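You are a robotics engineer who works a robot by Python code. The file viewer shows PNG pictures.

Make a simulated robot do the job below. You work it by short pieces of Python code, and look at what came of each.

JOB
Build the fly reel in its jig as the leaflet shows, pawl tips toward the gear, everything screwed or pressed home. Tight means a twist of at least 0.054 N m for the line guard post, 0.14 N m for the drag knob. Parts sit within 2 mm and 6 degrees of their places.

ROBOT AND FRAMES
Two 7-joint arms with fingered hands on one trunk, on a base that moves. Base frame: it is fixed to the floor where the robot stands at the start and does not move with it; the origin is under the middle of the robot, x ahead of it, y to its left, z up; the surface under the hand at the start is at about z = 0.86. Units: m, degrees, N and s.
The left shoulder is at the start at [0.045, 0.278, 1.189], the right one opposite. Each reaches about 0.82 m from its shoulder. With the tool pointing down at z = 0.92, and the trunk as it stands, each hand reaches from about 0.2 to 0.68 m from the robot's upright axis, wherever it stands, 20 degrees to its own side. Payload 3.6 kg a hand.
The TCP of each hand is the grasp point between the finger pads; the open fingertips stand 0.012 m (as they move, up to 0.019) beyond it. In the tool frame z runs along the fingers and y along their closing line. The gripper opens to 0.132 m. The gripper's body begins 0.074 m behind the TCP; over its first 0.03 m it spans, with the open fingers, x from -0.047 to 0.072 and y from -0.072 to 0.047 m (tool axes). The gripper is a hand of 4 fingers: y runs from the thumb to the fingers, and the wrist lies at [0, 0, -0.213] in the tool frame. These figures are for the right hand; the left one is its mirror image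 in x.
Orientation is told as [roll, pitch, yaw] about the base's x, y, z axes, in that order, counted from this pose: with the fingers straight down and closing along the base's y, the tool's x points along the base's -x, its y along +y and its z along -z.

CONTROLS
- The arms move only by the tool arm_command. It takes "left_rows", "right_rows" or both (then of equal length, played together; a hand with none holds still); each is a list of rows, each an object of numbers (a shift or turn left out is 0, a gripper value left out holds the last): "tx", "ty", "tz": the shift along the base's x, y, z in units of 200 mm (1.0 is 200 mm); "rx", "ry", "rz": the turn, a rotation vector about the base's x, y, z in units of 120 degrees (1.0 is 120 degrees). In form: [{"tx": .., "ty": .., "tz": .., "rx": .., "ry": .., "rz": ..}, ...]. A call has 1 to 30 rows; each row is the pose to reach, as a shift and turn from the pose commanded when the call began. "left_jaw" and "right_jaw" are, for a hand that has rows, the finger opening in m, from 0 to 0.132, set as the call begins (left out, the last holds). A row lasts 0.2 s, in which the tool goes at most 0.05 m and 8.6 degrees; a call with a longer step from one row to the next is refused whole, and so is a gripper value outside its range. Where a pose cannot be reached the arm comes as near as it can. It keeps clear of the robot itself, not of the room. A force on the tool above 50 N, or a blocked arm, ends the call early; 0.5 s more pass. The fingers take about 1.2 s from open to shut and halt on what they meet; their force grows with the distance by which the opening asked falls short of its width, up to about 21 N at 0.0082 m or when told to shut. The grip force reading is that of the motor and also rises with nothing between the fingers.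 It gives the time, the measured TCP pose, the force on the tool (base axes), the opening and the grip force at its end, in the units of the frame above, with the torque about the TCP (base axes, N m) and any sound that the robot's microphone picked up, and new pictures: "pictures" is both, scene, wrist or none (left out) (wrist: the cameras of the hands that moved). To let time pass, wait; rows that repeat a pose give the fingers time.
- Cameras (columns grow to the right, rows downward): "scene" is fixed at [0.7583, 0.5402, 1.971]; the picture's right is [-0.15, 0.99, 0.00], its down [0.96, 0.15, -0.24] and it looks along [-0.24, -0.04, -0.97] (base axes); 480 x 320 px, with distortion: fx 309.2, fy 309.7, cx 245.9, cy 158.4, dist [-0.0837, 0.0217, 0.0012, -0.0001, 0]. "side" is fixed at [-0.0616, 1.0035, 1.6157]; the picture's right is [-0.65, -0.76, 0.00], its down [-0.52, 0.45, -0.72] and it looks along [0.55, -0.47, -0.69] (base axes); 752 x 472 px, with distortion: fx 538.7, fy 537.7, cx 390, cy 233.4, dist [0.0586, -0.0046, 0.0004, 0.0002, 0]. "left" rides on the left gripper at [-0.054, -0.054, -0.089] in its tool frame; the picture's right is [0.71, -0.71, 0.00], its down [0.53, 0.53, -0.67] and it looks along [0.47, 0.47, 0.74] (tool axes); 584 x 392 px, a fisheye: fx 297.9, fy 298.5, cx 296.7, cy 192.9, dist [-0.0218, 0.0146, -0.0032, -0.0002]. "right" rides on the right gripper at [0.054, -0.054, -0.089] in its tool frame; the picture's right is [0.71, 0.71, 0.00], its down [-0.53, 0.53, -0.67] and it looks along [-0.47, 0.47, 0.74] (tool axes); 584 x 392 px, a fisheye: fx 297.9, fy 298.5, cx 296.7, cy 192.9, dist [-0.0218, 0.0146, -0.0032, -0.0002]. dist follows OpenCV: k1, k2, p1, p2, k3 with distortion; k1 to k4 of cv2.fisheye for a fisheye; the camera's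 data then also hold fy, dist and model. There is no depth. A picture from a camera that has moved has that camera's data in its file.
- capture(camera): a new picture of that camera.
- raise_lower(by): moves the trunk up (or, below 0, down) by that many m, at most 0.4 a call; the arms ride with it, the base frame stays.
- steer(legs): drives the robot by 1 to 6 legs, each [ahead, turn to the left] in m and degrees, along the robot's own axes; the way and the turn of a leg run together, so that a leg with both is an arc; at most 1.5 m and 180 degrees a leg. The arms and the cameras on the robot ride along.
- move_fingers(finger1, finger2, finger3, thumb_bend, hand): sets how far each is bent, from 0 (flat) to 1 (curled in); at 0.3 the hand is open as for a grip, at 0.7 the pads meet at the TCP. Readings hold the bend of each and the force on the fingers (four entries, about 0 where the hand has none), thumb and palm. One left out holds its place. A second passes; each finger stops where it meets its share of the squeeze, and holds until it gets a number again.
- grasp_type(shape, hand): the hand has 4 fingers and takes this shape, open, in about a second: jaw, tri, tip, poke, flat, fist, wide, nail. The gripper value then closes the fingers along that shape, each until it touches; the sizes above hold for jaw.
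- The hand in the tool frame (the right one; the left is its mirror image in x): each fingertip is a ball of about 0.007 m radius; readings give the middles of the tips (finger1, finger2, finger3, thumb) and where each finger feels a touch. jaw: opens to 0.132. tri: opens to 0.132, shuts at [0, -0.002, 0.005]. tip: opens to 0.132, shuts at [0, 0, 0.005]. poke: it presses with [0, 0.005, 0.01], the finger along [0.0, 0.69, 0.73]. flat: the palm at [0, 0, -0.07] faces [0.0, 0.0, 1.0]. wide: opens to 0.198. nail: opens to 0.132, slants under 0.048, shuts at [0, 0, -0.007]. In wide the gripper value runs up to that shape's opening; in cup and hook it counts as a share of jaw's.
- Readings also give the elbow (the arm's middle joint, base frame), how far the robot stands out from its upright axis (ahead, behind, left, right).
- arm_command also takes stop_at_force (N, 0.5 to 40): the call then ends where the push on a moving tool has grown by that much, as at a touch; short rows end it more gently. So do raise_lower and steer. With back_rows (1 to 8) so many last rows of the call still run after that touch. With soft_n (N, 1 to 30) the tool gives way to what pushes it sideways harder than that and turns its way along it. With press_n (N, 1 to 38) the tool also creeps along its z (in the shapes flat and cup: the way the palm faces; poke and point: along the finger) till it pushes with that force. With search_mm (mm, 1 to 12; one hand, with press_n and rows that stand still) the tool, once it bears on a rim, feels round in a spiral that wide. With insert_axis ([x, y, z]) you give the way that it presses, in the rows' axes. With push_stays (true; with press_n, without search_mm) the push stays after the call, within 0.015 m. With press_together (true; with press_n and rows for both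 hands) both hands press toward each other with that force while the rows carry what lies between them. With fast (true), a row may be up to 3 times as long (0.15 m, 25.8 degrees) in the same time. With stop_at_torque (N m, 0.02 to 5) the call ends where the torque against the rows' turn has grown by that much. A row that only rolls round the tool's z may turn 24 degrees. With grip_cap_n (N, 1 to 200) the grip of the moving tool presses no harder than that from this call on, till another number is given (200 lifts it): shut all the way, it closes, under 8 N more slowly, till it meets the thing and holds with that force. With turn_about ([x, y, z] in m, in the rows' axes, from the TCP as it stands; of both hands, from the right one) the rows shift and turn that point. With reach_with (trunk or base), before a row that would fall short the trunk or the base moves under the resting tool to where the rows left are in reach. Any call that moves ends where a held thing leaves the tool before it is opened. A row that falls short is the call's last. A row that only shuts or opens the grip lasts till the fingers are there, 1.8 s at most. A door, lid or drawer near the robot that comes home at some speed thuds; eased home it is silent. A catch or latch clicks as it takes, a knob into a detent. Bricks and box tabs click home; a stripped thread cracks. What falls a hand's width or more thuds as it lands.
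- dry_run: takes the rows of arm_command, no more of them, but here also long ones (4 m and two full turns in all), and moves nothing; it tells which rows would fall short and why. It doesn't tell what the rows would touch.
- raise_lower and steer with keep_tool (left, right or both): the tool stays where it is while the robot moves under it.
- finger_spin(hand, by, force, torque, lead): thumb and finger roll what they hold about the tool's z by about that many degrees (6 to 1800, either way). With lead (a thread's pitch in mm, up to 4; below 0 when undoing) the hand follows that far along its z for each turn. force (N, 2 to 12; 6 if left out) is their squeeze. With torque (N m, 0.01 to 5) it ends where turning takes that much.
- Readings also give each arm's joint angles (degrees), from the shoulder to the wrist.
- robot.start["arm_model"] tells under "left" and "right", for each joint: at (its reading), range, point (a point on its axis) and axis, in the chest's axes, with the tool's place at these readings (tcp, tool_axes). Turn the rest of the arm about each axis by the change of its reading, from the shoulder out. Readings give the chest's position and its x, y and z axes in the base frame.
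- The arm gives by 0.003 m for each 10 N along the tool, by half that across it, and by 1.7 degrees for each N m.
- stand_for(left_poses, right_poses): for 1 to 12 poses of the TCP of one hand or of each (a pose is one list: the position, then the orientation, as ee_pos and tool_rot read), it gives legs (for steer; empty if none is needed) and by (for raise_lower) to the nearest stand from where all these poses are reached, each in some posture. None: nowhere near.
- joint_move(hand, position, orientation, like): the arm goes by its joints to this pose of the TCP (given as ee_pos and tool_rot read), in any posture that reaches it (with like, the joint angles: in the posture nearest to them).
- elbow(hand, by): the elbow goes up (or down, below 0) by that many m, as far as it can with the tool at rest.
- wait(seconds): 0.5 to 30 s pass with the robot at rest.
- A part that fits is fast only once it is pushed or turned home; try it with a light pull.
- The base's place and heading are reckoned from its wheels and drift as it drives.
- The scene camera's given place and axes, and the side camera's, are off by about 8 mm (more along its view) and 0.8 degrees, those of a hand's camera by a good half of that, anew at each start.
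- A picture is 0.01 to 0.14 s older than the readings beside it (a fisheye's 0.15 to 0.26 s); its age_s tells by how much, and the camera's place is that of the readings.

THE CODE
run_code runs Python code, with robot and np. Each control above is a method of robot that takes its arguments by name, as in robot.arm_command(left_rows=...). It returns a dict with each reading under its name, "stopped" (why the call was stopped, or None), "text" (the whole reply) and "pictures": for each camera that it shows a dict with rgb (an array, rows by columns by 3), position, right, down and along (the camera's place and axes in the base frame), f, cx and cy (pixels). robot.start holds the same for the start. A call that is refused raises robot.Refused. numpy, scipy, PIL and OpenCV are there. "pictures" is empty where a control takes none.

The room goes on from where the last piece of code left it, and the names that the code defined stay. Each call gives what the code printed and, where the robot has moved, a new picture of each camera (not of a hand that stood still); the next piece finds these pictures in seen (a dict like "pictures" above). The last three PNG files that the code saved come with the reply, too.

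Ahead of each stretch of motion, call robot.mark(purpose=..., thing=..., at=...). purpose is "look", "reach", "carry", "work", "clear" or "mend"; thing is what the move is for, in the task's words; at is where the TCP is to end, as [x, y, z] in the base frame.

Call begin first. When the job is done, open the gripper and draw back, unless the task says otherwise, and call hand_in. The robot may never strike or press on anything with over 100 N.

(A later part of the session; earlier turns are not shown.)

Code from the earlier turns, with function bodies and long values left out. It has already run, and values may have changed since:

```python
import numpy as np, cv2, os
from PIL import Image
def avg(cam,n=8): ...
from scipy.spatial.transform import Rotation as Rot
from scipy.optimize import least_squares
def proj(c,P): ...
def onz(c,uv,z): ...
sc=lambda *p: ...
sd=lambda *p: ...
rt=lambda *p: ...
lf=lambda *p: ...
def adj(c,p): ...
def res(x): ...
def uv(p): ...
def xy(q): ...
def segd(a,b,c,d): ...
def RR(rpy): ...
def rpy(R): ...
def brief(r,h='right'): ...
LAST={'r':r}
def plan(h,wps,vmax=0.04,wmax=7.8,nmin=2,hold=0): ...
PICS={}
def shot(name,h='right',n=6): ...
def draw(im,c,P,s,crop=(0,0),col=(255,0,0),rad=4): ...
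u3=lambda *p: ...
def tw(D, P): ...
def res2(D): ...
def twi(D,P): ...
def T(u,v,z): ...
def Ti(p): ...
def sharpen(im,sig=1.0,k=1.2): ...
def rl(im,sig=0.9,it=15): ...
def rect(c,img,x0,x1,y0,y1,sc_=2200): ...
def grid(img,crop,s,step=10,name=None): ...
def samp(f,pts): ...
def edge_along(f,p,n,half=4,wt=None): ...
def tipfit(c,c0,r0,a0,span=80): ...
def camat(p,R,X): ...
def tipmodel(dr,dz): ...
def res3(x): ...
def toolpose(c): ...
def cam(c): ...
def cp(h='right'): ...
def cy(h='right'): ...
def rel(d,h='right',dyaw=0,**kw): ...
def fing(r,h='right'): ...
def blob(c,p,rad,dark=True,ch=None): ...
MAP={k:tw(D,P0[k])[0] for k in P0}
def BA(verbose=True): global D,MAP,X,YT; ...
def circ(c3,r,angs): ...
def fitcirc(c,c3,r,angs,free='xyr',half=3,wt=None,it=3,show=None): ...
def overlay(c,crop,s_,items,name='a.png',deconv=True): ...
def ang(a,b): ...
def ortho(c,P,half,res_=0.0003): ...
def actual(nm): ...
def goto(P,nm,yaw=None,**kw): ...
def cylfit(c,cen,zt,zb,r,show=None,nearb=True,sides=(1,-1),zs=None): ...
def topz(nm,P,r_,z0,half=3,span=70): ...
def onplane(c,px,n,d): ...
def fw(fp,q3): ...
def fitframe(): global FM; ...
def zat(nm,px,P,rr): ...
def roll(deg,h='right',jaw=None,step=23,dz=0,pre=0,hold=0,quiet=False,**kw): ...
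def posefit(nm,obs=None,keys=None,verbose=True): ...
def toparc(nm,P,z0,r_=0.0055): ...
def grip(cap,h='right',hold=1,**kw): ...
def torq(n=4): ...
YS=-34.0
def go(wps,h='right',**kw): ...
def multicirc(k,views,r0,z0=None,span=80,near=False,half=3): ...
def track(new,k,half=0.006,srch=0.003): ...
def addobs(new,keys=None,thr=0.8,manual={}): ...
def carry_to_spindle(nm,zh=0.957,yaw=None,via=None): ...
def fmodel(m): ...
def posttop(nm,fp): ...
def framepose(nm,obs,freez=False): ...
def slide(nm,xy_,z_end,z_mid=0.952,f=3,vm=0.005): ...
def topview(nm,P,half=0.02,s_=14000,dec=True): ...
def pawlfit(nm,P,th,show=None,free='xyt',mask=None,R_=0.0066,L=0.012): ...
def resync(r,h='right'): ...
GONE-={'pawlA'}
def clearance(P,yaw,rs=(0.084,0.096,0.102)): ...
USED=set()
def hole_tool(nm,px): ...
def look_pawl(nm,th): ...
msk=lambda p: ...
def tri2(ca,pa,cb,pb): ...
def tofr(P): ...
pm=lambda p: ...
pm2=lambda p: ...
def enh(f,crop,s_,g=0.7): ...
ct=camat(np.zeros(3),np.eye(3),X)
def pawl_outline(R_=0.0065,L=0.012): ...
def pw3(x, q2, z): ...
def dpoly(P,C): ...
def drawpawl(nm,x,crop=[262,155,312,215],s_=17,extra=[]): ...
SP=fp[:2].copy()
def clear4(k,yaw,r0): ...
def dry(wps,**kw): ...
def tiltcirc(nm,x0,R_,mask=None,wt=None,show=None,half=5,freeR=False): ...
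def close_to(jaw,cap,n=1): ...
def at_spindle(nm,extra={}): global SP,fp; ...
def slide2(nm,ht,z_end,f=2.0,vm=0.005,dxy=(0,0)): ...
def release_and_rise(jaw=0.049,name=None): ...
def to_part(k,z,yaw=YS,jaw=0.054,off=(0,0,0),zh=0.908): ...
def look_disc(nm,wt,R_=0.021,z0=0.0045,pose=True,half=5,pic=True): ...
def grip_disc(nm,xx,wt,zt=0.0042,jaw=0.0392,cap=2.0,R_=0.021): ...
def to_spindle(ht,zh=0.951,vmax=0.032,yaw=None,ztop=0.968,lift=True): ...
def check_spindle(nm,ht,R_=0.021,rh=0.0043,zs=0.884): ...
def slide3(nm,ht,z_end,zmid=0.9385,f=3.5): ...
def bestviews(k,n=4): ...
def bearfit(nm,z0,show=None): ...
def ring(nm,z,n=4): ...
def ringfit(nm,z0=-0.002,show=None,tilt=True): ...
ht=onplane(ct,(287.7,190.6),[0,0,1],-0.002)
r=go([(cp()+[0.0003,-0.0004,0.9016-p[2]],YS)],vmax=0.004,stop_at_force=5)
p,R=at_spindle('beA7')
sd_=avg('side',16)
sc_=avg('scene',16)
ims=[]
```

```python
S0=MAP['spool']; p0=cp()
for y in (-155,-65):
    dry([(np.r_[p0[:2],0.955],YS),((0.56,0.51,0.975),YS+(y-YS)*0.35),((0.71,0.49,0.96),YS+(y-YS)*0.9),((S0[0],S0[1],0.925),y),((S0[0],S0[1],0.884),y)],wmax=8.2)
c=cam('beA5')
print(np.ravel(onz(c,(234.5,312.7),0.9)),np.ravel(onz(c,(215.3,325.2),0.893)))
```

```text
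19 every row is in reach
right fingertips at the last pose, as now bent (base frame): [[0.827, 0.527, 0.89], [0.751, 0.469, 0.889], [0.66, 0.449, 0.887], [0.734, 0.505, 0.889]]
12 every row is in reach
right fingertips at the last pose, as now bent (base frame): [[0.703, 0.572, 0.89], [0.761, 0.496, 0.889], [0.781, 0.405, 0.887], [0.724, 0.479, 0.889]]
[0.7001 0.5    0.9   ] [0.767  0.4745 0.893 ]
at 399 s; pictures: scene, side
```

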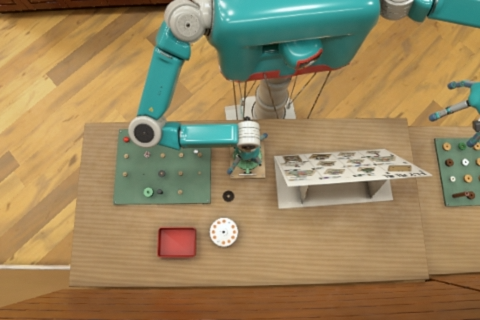

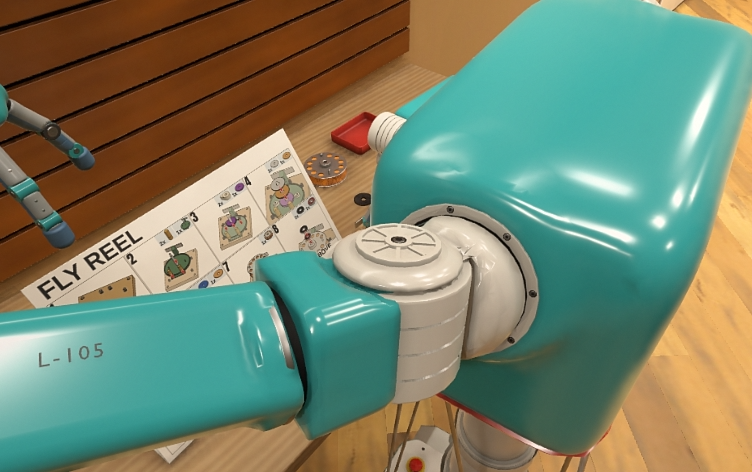

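```python
p0=cp(); THING='spool'
robot.mark(purpose='clear',thing='bearing',at=[0.49,0.505,0.968])
r=go([(np.r_[p0[:2],0.95],YS),((0.49,0.505,0.968),YS-8)],grip_cap_n=200,quiet=True)
robot.mark(purpose='reach',thing=THING,at=[0.738,0.4875,0.885])
r=robot.grasp_type(shape='jaw',hand='right'); LAST['r']=r
r=go([((0.60,0.48,0.972),-85),((0.715,0.485,0.955),-143),((0.738,0.4875,0.928),-155)],wmax=8.2,hold=2); fing(r)
q=shot('sp1',n=8)
Image.fromarray(cv2.resize(rl(q['f32']).clip(0,255).astype(np.uint8),None,fx=2.5,fy=2.5,interpolation=cv2.INTER_CUBIC)).save('a.png')
```

```text
404.7 | None | [0.7363, 0.4857, 0.9262] | [-0.3, 0.0, -154.9] | [-0.5, -0.5, 0.1] | [0.01, 0.0, 0.03] | 0.1318 | 0.0
   meas-cmd mm [-1.7 -1.8 -1.8] elbow [0.524, 0.2896, 1.1549] q [50.6, 33.3, -42.2, 64.5, 56.3, -90.1, 112.4]
    ["right joints allow a turn about the tool's z of: [100.0, -290.0]"]
   tips [[72.6, -0.4, 5.3], [-0.6, 72.2, 5.1], [-72.6, 0.6, 4.6], [0.4, -72.0, 4.9]] F [0.1, 0.0, 0.0, 0.0, 0.1, 0.1] bend [0.3, 0.3, 0.3, 0.3]
at 405 s; pictures: scene, right, side, a.png
```

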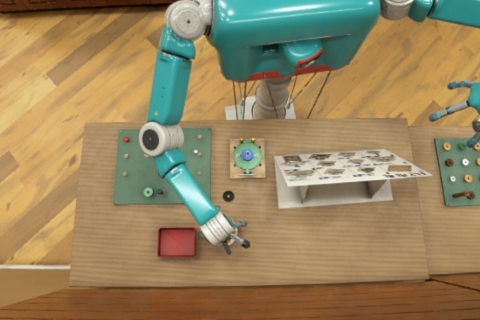

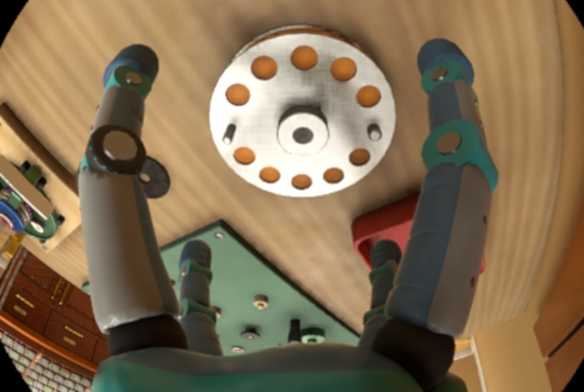

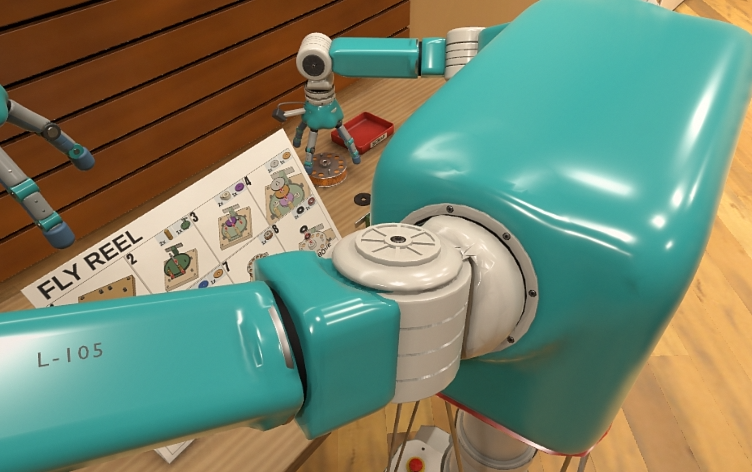

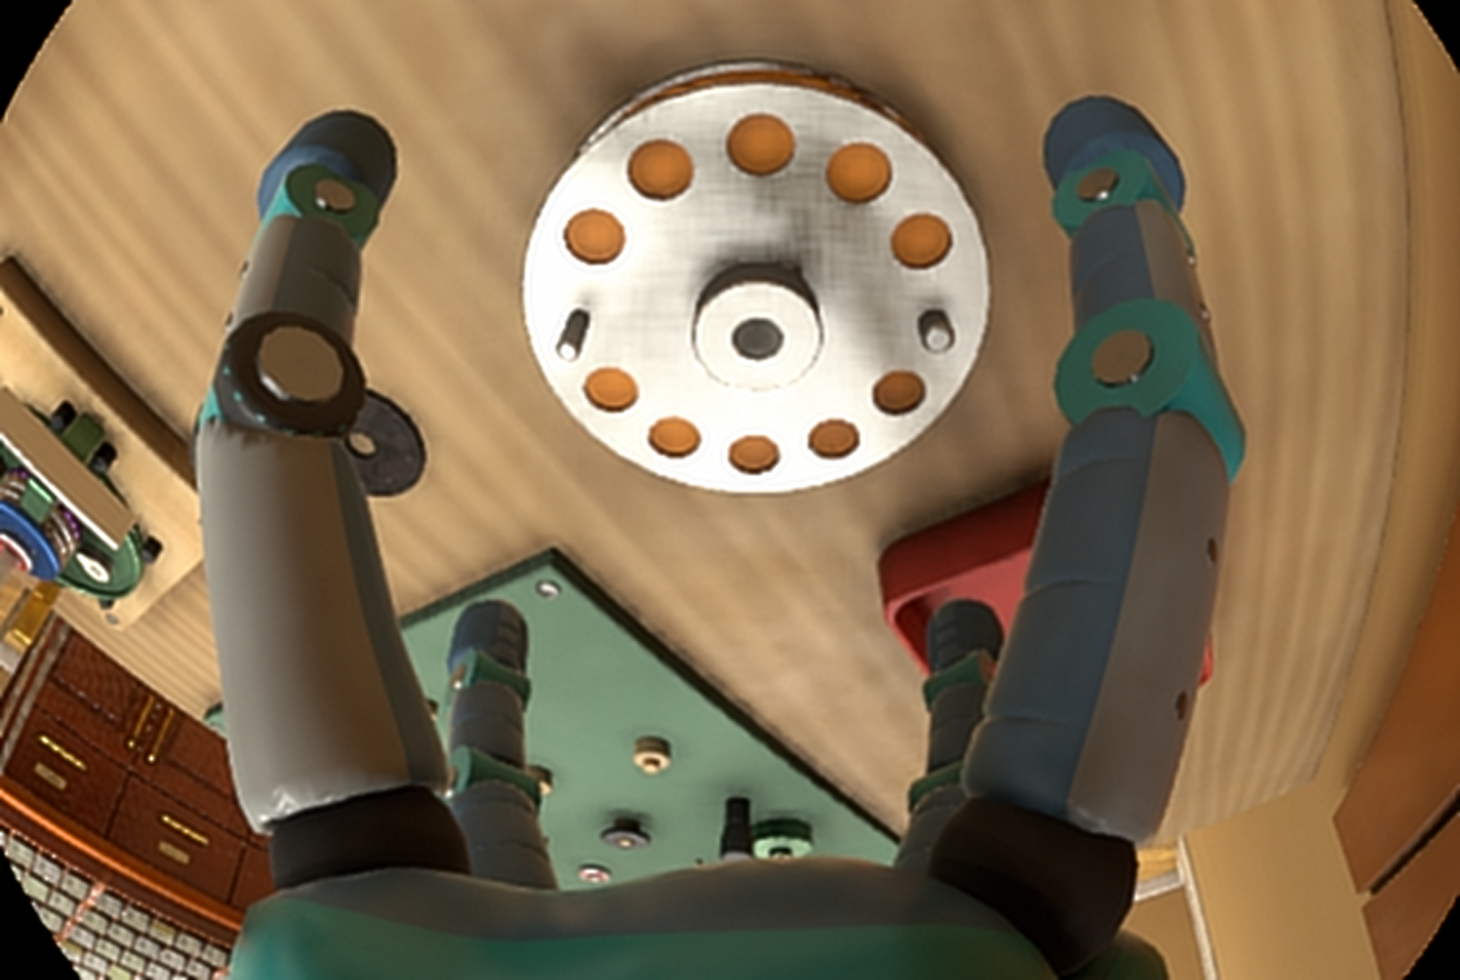

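```python
posefit('sp1',keys=['matscrew_FL','peg4','spring','bearB','blackw'])
c=cam('sp1'); cb=cam('beA5'); p,R=PICS['sp1']['pose']
print('tall pin',tri2(c,(226.5,140.3),cb,(234.5,312.7)),'short pin',tri2(c,(374.8,135.7),cb,(215.3,325.2)))
for pa,pb in [((238,94),(248,308.8)),((244.3,155.3),(220,300.7)),((269.5,174.3),(206,301)),((263.7,67.3),(253.5,315.3)),((304,57.3),(251,320.5)),((343.3,68.7),(242,323.7))]: print(tri2(c,pa,cb,pb))
show=[]
for z in [0.884,0.886,0.888]:
    x,e=fitcirc(c,np.ravel(onz(c,(302.3,124.5),z)),0.047,np.arange(0,360,6),'xyr',half=6,wt=np.array([-0.2,-0.5,-1.]),it=5,show=show if z==0.886 else None); print(z,x,e)
a=overlay(c,np.array([195,10,410,210]),6,show)
```

```text
sp1 pose [0.7369 0.4865 0.9277] [  -0.23   -0.09 -154.91] dp [-0.3 -0.4  0.6] n 1 err {'blackw': 0.2}
tall pin [0.7092 0.4995 0.896 ] short pin [0.7777 0.4732 0.8891]
[0.7207 0.515  0.8832]
[0.7079 0.4811 0.8836]
[0.7156 0.4637 0.8833]
[0.7378 0.5229 0.8835]
[0.7567 0.5209 0.8832]
[0.7721 0.5097 0.8832]
0.884 [0.7438 0.4869 0.884  0.0481] 0.09173960188489677
0.886 [0.7442 0.488  0.886  0.0474] 0.09173951107345259
0.888 [0.7445 0.489  0.888  0.0467] 0.09173942846846671
at 405 s; pictures: a.png
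```

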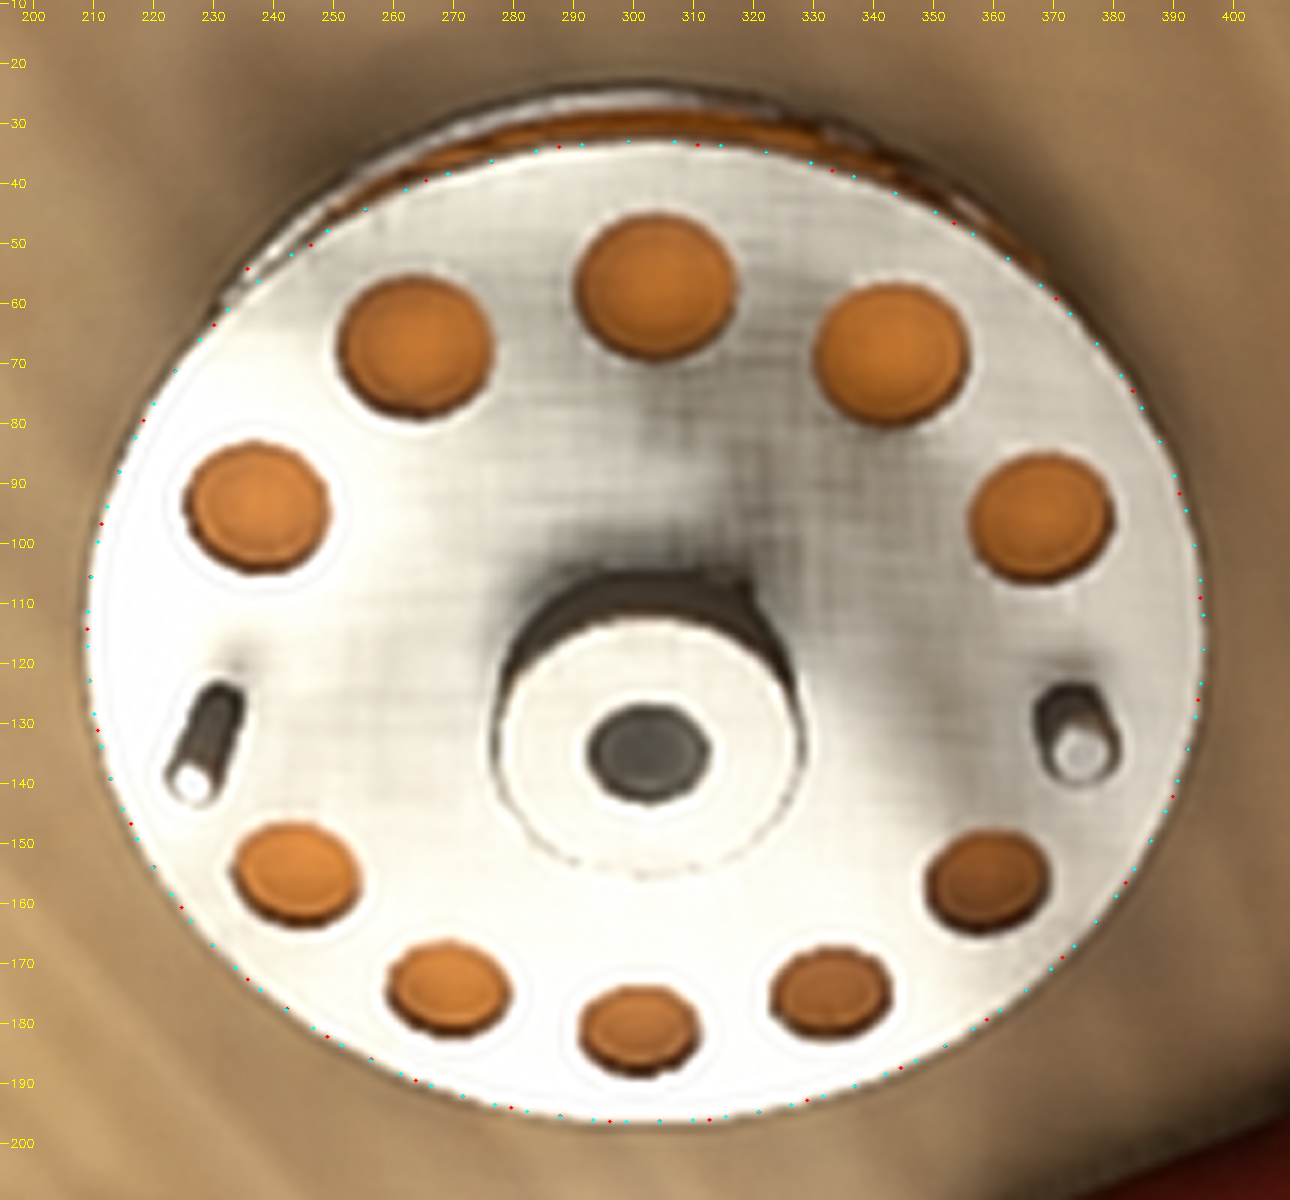

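```python
S0=np.array([0.7437,0.4865,0.8833]); off=PICS['sp1']['cmd'][0]-actual('sp1'); print(off)
robot.mark(purpose='reach',thing=THING,at=[0.7437,0.4865,0.879])
r=go([(np.r_[S0[:2],0.905]+off*0.8,-155),(np.r_[S0[:2],0.879]+off*0.8,-155)],vmax=0.014,jaw=0.112,hold=2); fing(r)
q=shot('sp2',n=6); WF=np.array([-0.2,-0.5,-1.])
def spoolfit(nm,zt,show=None):
    return tiltcirc(nm,[0,0,zt,0,0],0.0483,wt=WF,half=6,show=show,mask=lambda p:(p[:,1]>8))
show=[]; xx=spoolfit('sp2',-0.0043,show); print(toolpose(q)[0])
a=overlay(cam('sp2'),np.array([150,50,430,290]),5,show)
```

```text
[0.0011 0.001  0.0003]
406.3 | None | [0.7438, 0.4853, 0.8772] | [-0.3, 0.0, -154.8] | [-0.1, -0.8, 1.0] | [0.01, -0.01, 0.01] | 0.1106 | 0.1
   meas-cmd mm [-0.8 -2.  -2.1] elbow [0.5181, 0.3086, 1.1447] q [50.1, 28.8, -43.5, 53.9, 54.1, -83.1, 107.6]
    ["right joints allow a turn about the tool's z of: [70.0, -280.0]"]
   tips [[61.7, 0.6, 4.6], [0.6, 63.3, 4.6], [-61.7, 0.0, 4.2], [0.5, -63.0, 5.9]] F [0.0, 0.0, 0.0, 0.0, 0.0, 0.0] bend [0.36, 0.36, 0.36, 0.37]
 disc centre [ 0.18 -0.15 -5.68] tilt [-0.2  0.1] res 0.12
[0.7439 0.4862 0.878 ]
at 406 s; pictures: scene, right, side, a.png
```

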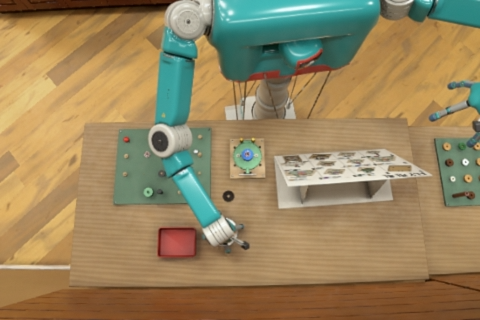

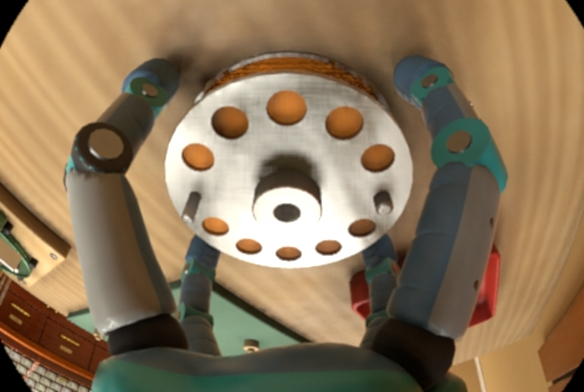

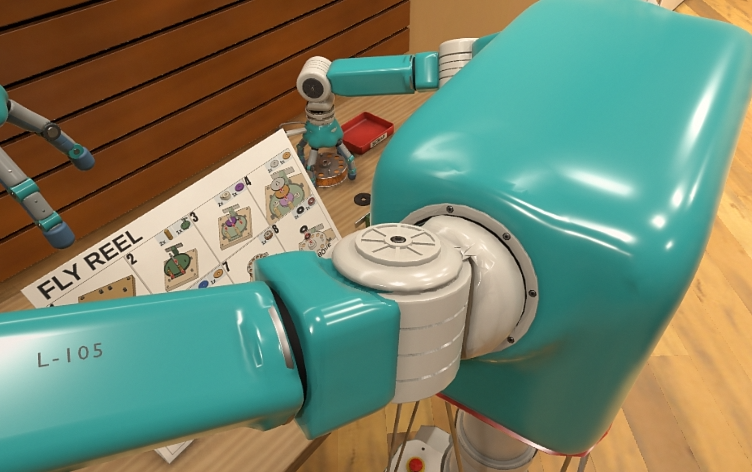

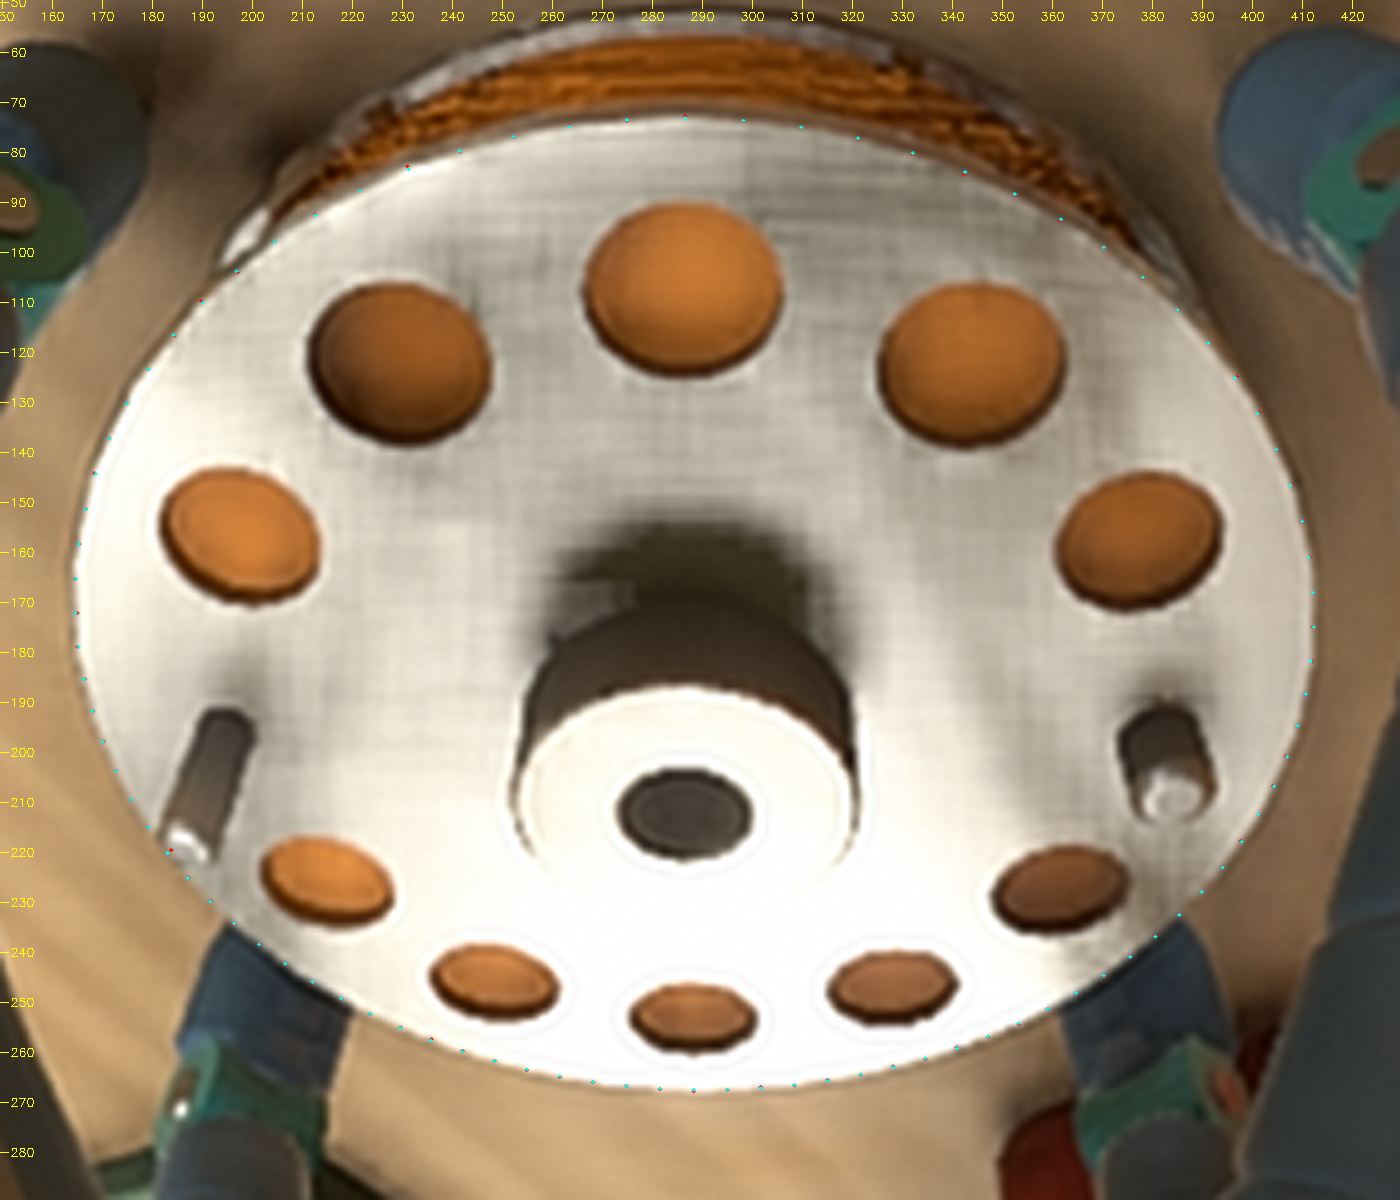

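```python
r=close_to(0.085,6.0)
q=shot('sp3',n=4); xx=spoolfit('sp3',-0.0057)
if min(np.array(r['right_finger forces'])[[0,1,2,4]])>2 and abs(xx[3:5]).max()<0.03:
    GONE.add('spool'); robot.mark(purpose='carry',thing=THING,at=[float(SP[0]),float(SP[1]),0.906])
    r=go([(cp()+[0,0,0.02],-155)],vmax=0.01); print(r.get('right_mean force'),r['right_contact_force'])
    q=shot('sp4',n=4); xx=spoolfit('sp4',-0.0057)
    YP_=-33.7; e=np.r_[SP-(RR([0,0,YP_])@xx[:3])[:2],0.966]+[0.0003,0.0006,0]
    r=go([((0.70,0.485,0.945),-135),((0.58,0.485,0.985),-80),((0.485,0.512,0.985),-40),(e+[0.001,0,0.01],YP_),(e,YP_)],wmax=8.0,hold=2); fing(r)
    p,R=at_spindle('sp5'); show=[]; xx=spoolfit('sp5',-0.0057,show)
    print('bore - spindle',np.round((p+R@xx[:3]-np.r_[SP,0.9407])*1000,2),'actual-cmd',np.round((p-cp())*1000,2))
    a=overlay(cam('sp5'),np.array([150,0,430,290]),4,show)
```

```text
407.7 | stopped in row 1 (right hand): the held thing left the tool; the commanded pose is now the measured one | [0.7439, 0.4852, 0.8773] | [-0.2, 0.0, -154.8] | [0.2, 0.3, -0.7] | [-0.01, 0.0, 0.05] | 0.0857 | 6.2
   tips [[48.7, -0.7, 5.2], [-0.1, 47.5, 5.0], [-49.1, -0.1, 4.6], [0.6, -51.3, 6.5]] F [6.0, 5.5, 6.0, 0.0, 3.9, 0.0] bend [0.44, 0.45, 0.45, 0.43]
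   touch [[45.2, 0.2, 5.2], [0.6, 44.9, 5.0], [-43.8, 0.2, 4.9], [-0.1, -48.2, -4.8]]
 disc centre [-0.82  0.47 -5.77] tilt [-0.   0.1] res 0.13
409.0 | None | [0.7423, 0.4854, 0.8969] | [-0.3, 0.0, -154.8] | [-0.5, -0.1, -1.3] | [-0.01, 0.0, 0.0] | 0.0862 | 3.2
   meas-cmd mm [-2.3 -1.9 -2.4] elbow [0.5202, 0.3013, 1.149] q [50.3, 30.4, -42.6, 57.7, 54.6, -85.9, 109.0]
    ["right joints allow a turn about the tool's z of: [100.0, -280.0]"]
None [-0.5, -0.1, -1.3]
 disc centre [-0.92  0.46 -5.34] tilt [0.2 0.2] res 0.14
413.3 | None | [0.4624, 0.5208, 0.9645] | [-0.3, 0.2, -33.6] | [0.1, 0.4, -1.7] | [0.02, -0.01, 0.01] | 0.0864 | 3.3
   meas-cmd mm [-1.1 -1.6 -1.5] elbow [0.5081, 0.2388, 1.1455] q [45.1, 41.7, -62.5, 127.3, 59.9, -99.3, 47.7]
    ["right joints allow a turn about the tool's z of: [130.0, -240.0]"]
   tips [[50.1, 0.2, 6.2], [-0.1, 47.5, 5.0], [-48.6, 0.4, 5.3], [-0.5, -53.3, 5.3]] F [3.3, 2.7, 3.3, 0.0, 1.4, 0.1] bend [0.44, 0.45, 0.45, 0.43]
sp5 pose [0.4614 0.5206 0.9638] [ -0.32   0.09 -33.63] dp [-0.3 -0.8 -0.2] n 5 err {'jscrNL': 0.1, 'jscrNR': 0.5, 'pinNL': 0.3, 'pinNR': 0.4, 'matscrew_FL': 0.2}
frame [0.4638 0.5212] 10.24 postz 0.9117 [ 0.4  0.  -0.4 -0. ]
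 disc centre [-0.6  -1.18 -8.37] tilt [ 1.7 -0.6] res 0.35
bore - spindle [-2.51 -1.87 31.5 ] actual-cmd [-2.09 -1.77 -2.17]
at 413 s; pictures: scene, right, side, a.png
```

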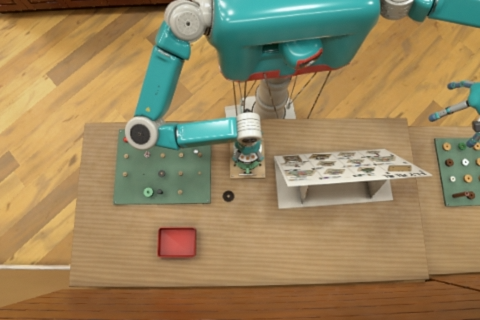

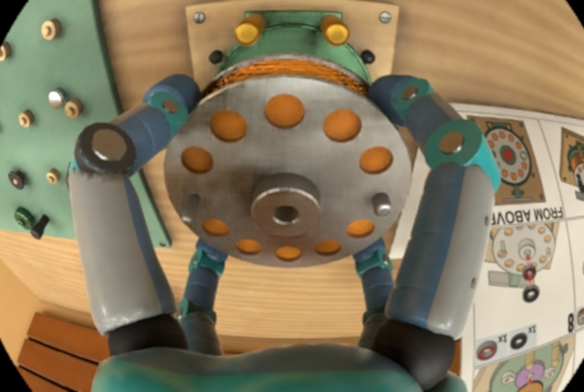

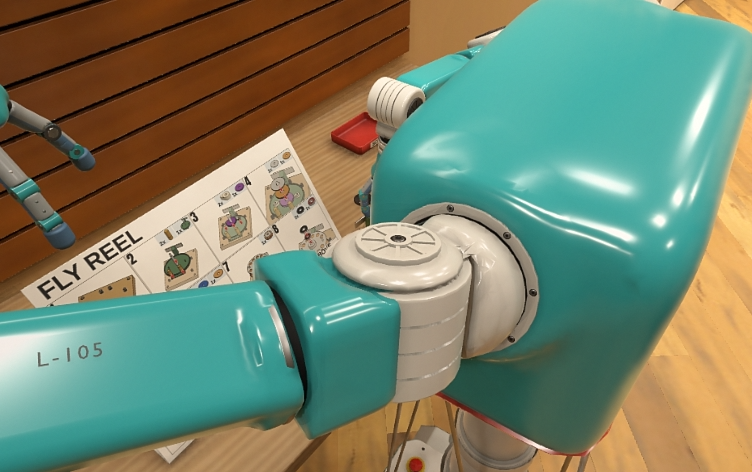

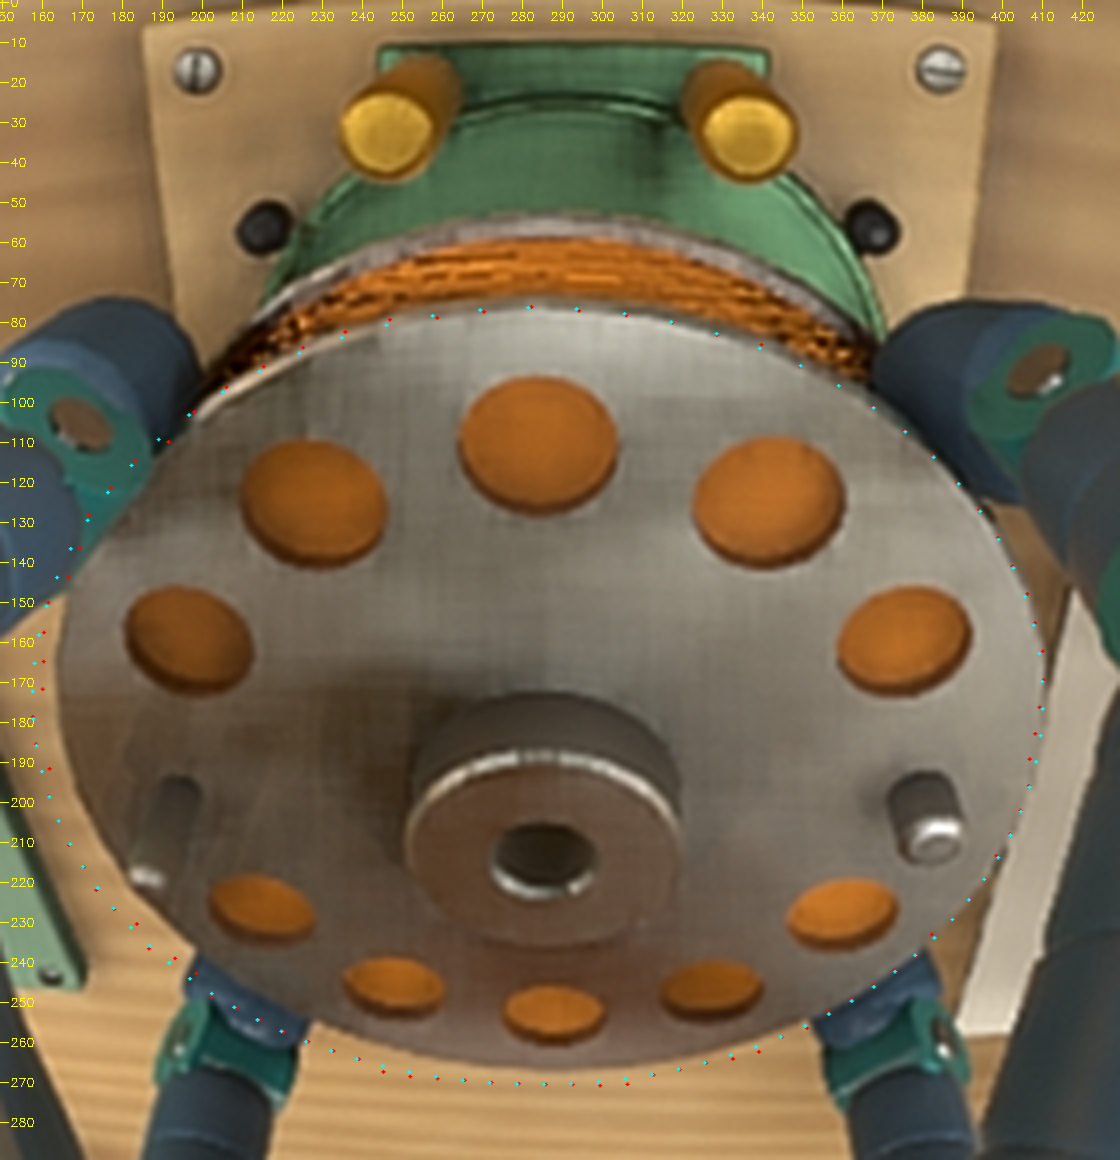

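```python
DA=np.radians([30,60,90,120,150,210,240,270,300,330])
def dots(c,U,rad):
    f=c['f32']; m=(f[...,0]-f[...,2])/(f.sum(2)+30); out=[]
    for u,rr in zip(U,rad):
        x0,y0=int(u[0]-rr-3),int(u[1]-rr-3); x1,y1=int(u[0]+rr+4),int(u[1]+rr+4)
        if x0<0 or y0<0 or x1>584 or y1>392: out.append(None); continue
        sub=cv2.resize(m[y0:y1,x0:x1].astype(np.float32),None,fx=4,fy=4,interpolation=cv2.INTER_CUBIC); cx_,cy_=int((u[0]-x0+0.5)*4),int((u[1]-y0+0.5)*4)
        v=np.median(sub[cy_-6:cy_+7,cx_-6:cx_+7])
        if v<0.25: out.append(None); continue
        bg=np.percentile(sub,15); n,lab=cv2.connectedComponents((sub>(v+bg)/2+0.02).astype(np.uint8)); k=lab[cy_,cx_]; mk=lab==k
        if k==0 or mk[0].any() or mk[-1].any() or mk[:,0].any() or mk[:,-1].any(): out.append(None); continue
        yy,xx_=np.nonzero(mk); out.append((np.array([(xx_.mean()+0.5)/4-0.5+x0,(yy.mean()+0.5)/4-0.5+y0]),mk.sum()/16))
    return out
def spoolW(x,rad,a,z=0): return x[:3]+np.c_[rad*np.cos(a+x[5]),rad*np.sin(a+x[5]),np.full(np.size(a),z)]@Rot.from_rotvec([x[3],x[4],0]).as_matrix().T
RD=0.0365
def dotfit(nm,x0,show=None,freeR=False):
    "spool in the base frame: centre of the top face, tilt, direction of the tall pin"
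    c=cam(nm); x=np.array(x0,float); aa=np.linspace(0,2*np.pi,24,endpoint=False)
    def cen(x,rd):
        P=spoolW(x,rd,DA); Rm=Rot.from_rotvec([x[3],x[4],0]).as_matrix(); U=[];A=[];RR_=[]
        for p_ in P:
            u=proj(c,p_+0.0055*np.c_[np.cos(aa),np.sin(aa),0*aa]@Rm.T).astype(np.float32); M_=cv2.moments(u); U.append([M_['m10']/M_['m00'],M_['m01']/M_['m00']]); A.append(M_['m00']); RR_.append(np.ptp(u,axis=0).max()/2)
        return np.array(U),np.array(A),np.array(RR_)
    for it in range(3):
        U,A,rr=cen(x,RD); D=dots(c,U,rr+(4 if it==0 else 2)); ok=np.array([d is not None and 0.72<d[1]/a<1.35 for d,a in zip(D,A)]); O=np.array([d[0] for d,k in zip(D,ok) if k])
        dU=U-proj(c,spoolW(x,RD,DA))
        o=least_squares(lambda y:np.r_[(proj(c,spoolW(y,RD,DA))[ok]+dU[ok]-O).ravel()/0.25,y[3:5]/0.03],x,loss='soft_l1',x_scale=[0.001]*3+[0.02]*3); x=o.x
    if show is not None: show.append((O,proj(c,spoolW(x,0.0483,np.linspace(0,2*np.pi,90)))))
    print(' spool',np.round(x[:3],4),'tilt',np.round(np.degrees(x[3:5]),2),'pin dir',round(np.degrees(x[5]),1),'n',ok.sum(),'res',round(float(np.median(abs(o.fun)))*0.25,2)); return x
for nm in ['sp1','sp2','sp3']: xx=dotfit(nm,[0.7437,0.4865,0.8838,0,0,np.radians(159)]); p,R=PICS[nm].get('pose') or toolpose(PICS[nm]); print(R.T@(xx[:3]-p))
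p,R=PICS['sp5']['pose']; show=[]
XS=dotfit('sp5',np.r_[p+R@np.array([-0.0009,0.0005,-0.005]),0,0,np.radians(-79.5)],show); print(R.T@(XS[:3]-p))
bore=spoolW(XS,0,np.zeros(1),-0.009)[0]; print('bore - spindle',np.round((bore-np.r_[SP,0.9407])*1000,2))
a=overlay(cam('sp5'),np.array([150,0,430,290]),4,show)
```

```text
spool [0.7438 0.4869 0.8838] tilt [ 0.23 -0.06] pin dir 159.3 n 10 res 0.07
[0.0065 0.0027 0.0439]
 spool [0.7442 0.4868 0.884 ] tilt [0.2  0.11] pin dir 159.3 n 10 res 0.07
[ 0.0006 -0.0005 -0.0059]
 spool [0.7436 0.4858 0.8842] tilt [0.28 0.09] pin dir 159.6 n 10 res 0.07
[-0.0005  0.0001 -0.0061]
 spool [0.4618 0.5203 0.9695] tilt [-0.14  1.2 ] pin dir -79.1 n 10 res 0.08
[-0.0005 -0.0001 -0.0057]
bore - spindle [-2.21 -0.97 19.84]
at 413 s; pictures: a.png
```

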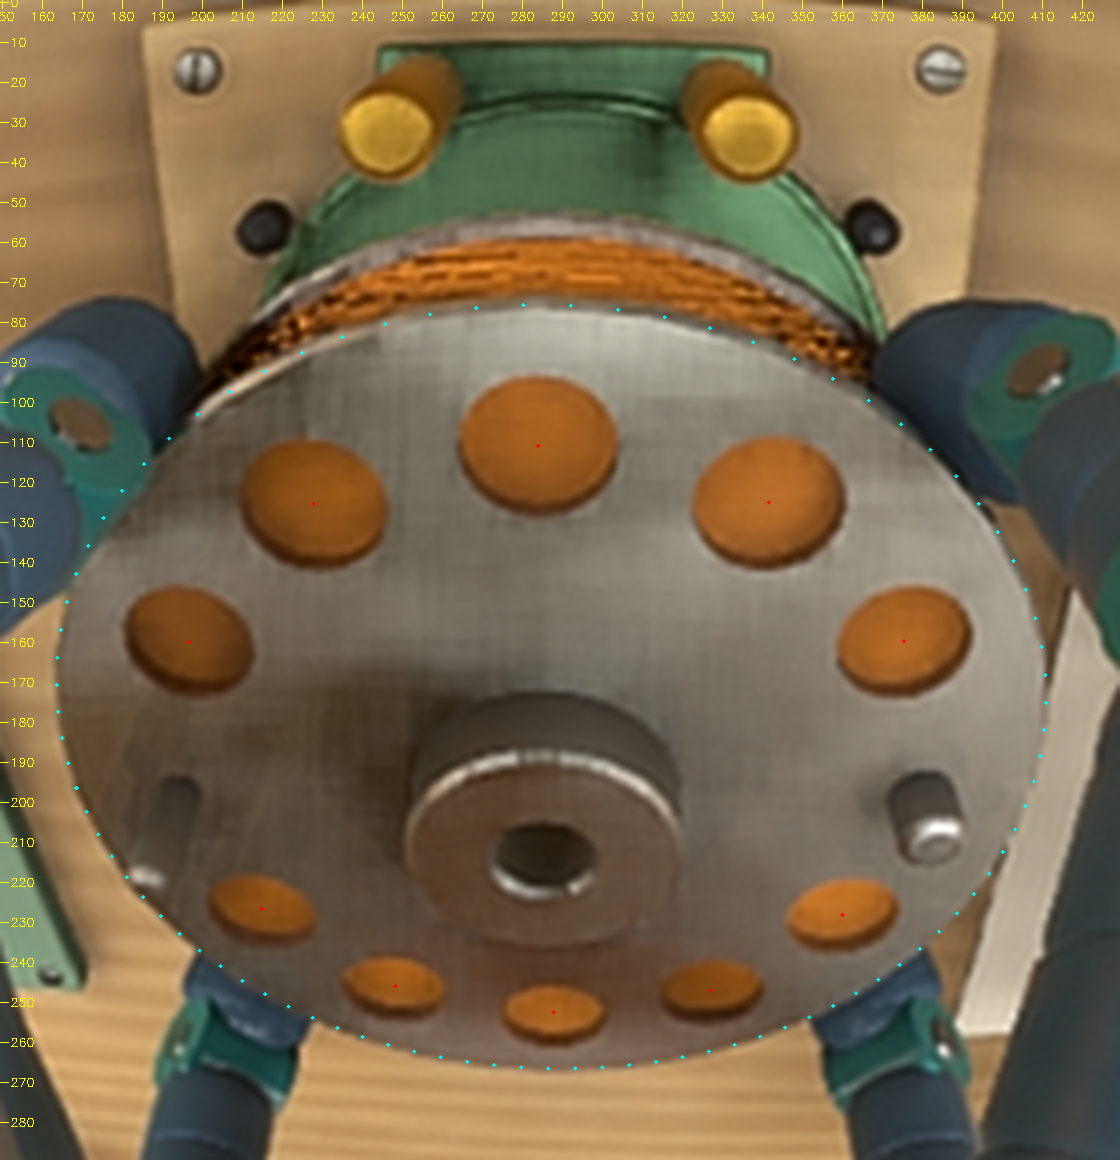

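```python
ES=[0.9,-0.8,-33.9]
HB=R.T@(bore-p); o=p-cp()+[0.0002,0.0005,0.001]
tg=np.r_[SP-(RR(ES)@HB)[:2],0.948]-o
r=go([(np.r_[tg[:2],cp()[2]-0.003],ES),(tg,ES)],vmax=0.004,stop_at_force=3.5,hold=1); fing(r)
def spool_check(nm,zt=-0.0057):
    global XS,bore
    p,R=at_spindle(nm); show=[]
    XS=dotfit(nm,np.r_[p+R@np.array([-0.0005,0,zt]),0,0,np.radians(-79.3)],show)
    bore=spoolW(XS,0,np.zeros(1),-0.009)[0]; print('bore - spindle',np.round((bore-np.r_[SP,0.9407])*1000,2),'actual-cmd',np.round((p-cp())*1000,2))
    overlay(cam(nm),np.array([150,0,430,290]),3,show); return p,R
p,R=spool_check('sp6')
```

```text
415.2 | None | [0.4636, 0.52, 0.9475] | [0.5, -0.9, -33.6] | [0.5, -0.3, -0.9] | [0.05, 0.01, 0.01] | 0.0864 | 3.2
   meas-cmd mm [-1.9 -2.8 -1.7] elbow [0.5056, 0.2343, 1.1411] q [43.9, 41.5, -64.4, 126.3, 56.2, -97.7, 47.1]
    ["right joints allow a turn about the tool's z of: [140.0, -280.0]"]
   tips [[49.7, -0.2, 4.6], [-0.1, 47.5, 5.0], [-48.6, 0.4, 5.3], [-0.5, -53.3, 5.3]] F [3.8, 3.3, 3.7, 0.0, 1.2, 0.0] bend [0.44, 0.45, 0.45, 0.43]
sp6 pose [0.4636 0.5208 0.9478] [  0.58  -0.9  -33.58] dp [-0.1 -0.5 -0.5] n 5 err {'jscrNL': 0.2, 'jscrNR': 0.3, 'pinNL': 0.3, 'pinNR': 0.7, 'peg4': 0.1}
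frame [0.4638 0.5212] 10.28 postz 0.9117 [ 0.2  0.  -0.2 -0. ]
 spool [0.4638 0.5203 0.9533] tilt [-0.09 -0.37] pin dir -79.1 n 10 res 0.07
bore - spindle [ 0.01 -1.    3.6 ] actual-cmd [-1.85 -2.09 -1.35]
at 415 s; pictures: scene, right, side, a.png
```

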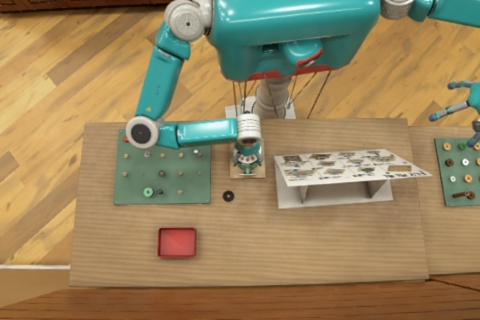

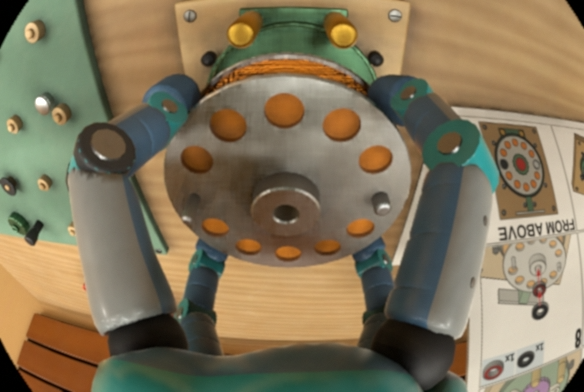

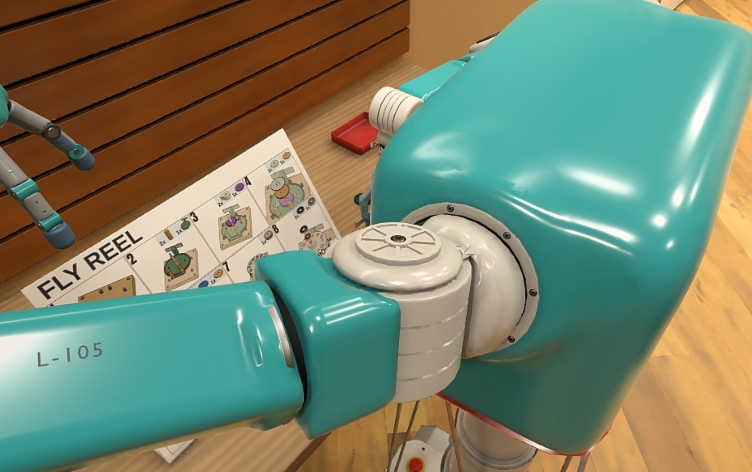

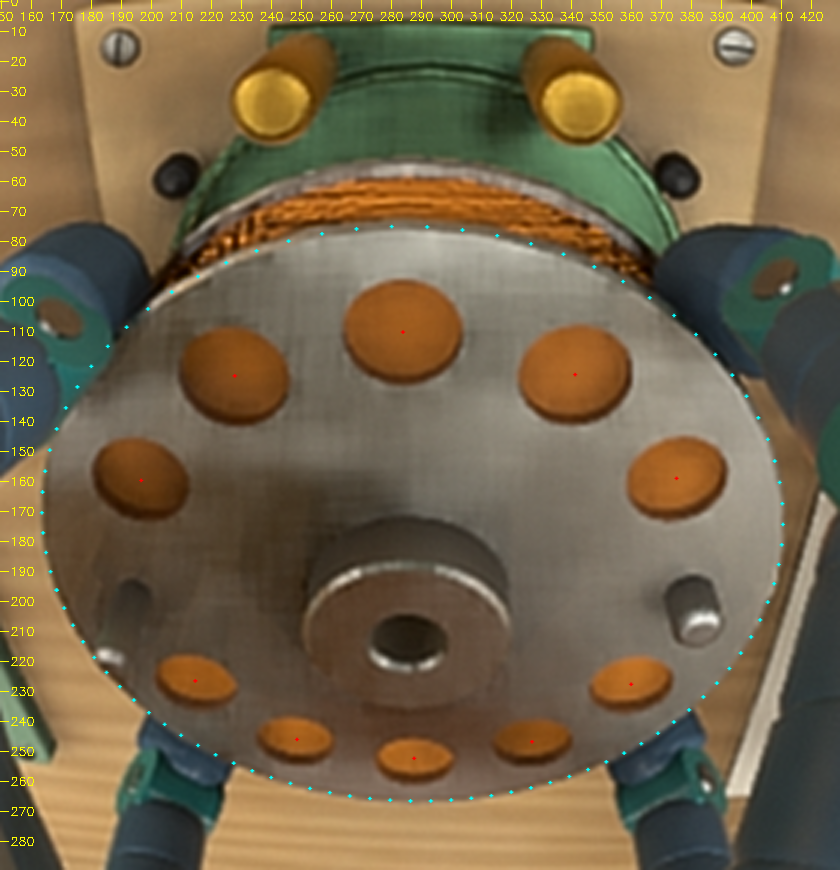

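```python
c0=cp(); d=np.array([0,0.0007,0])
r=go([(c0+d+[0,0,-0.002],ES),(c0+d+[0,0,-0.012],ES),(c0+d+[-0.0003,-0.0001,0.9035-p[2]],ES)],vmax=0.0042,stop_at_force=4.0,hold=1); fing(r)
p,R=spool_check('sp7')
```

```text
417.1 | stopped in row 7 (right hand): the force on the tool changed by as much as was asked; the commanded pose now lies on the row's line, as far along as the tool got | [0.4644, 0.5222, 0.9291] | [0.5, -0.9, -33.6] | [1.8, -0.5, -0.8] | [-0.01, 0.0, -0.04] | 0.0863 | 3.8
   meas-cmd mm [-0.8 -1.2 24.2] elbow [0.4984, 0.2368, 1.1336] q [42.4, 40.8, -66.1, 124.0, 53.6, -95.6, 45.7]
    ["right joints allow a turn about the tool's z of: [140.0, -280.0]", "stopped in row 7 (right hand): the force on the tool changed by as much as was asked; the commanded pose now lies on the row's line, as far along as the tool got"]
   tips [[48.4, -0.7, 5.1], [-0.1, 47.5, 5.0], [-48.6, 0.4, 5.3], [0.4, -51.6, 5.1]] F [3.9, 3.3, 4.1, 0.1, 2.1, 0.0] bend [0.44, 0.45, 0.44, 0.43]
sp7 pose [0.4638 0.522  0.9286] [  0.62  -0.9  -33.57] dp [-0.5 -0.1 -0.4] n 5 err {'jscrNL': 0.2, 'jscrNR': 0.5, 'pinNL': 0.6, 'pinNR': 0.6, 'peg4': 0.2}
frame [0.4637 0.5212] 10.29 postz 0.9117 [ 0.2  0.  -0.2 -0. ]
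 spool [0.4643 0.5215 0.9341] tilt [-0.37 -0.18] pin dir -79.0 n 10 res 0.07
bore - spindle [  0.65   0.26 -15.57] actual-cmd [-0.58 -0.21 -0.47]
at 417 s; pictures: scene, right, side, a.png
```

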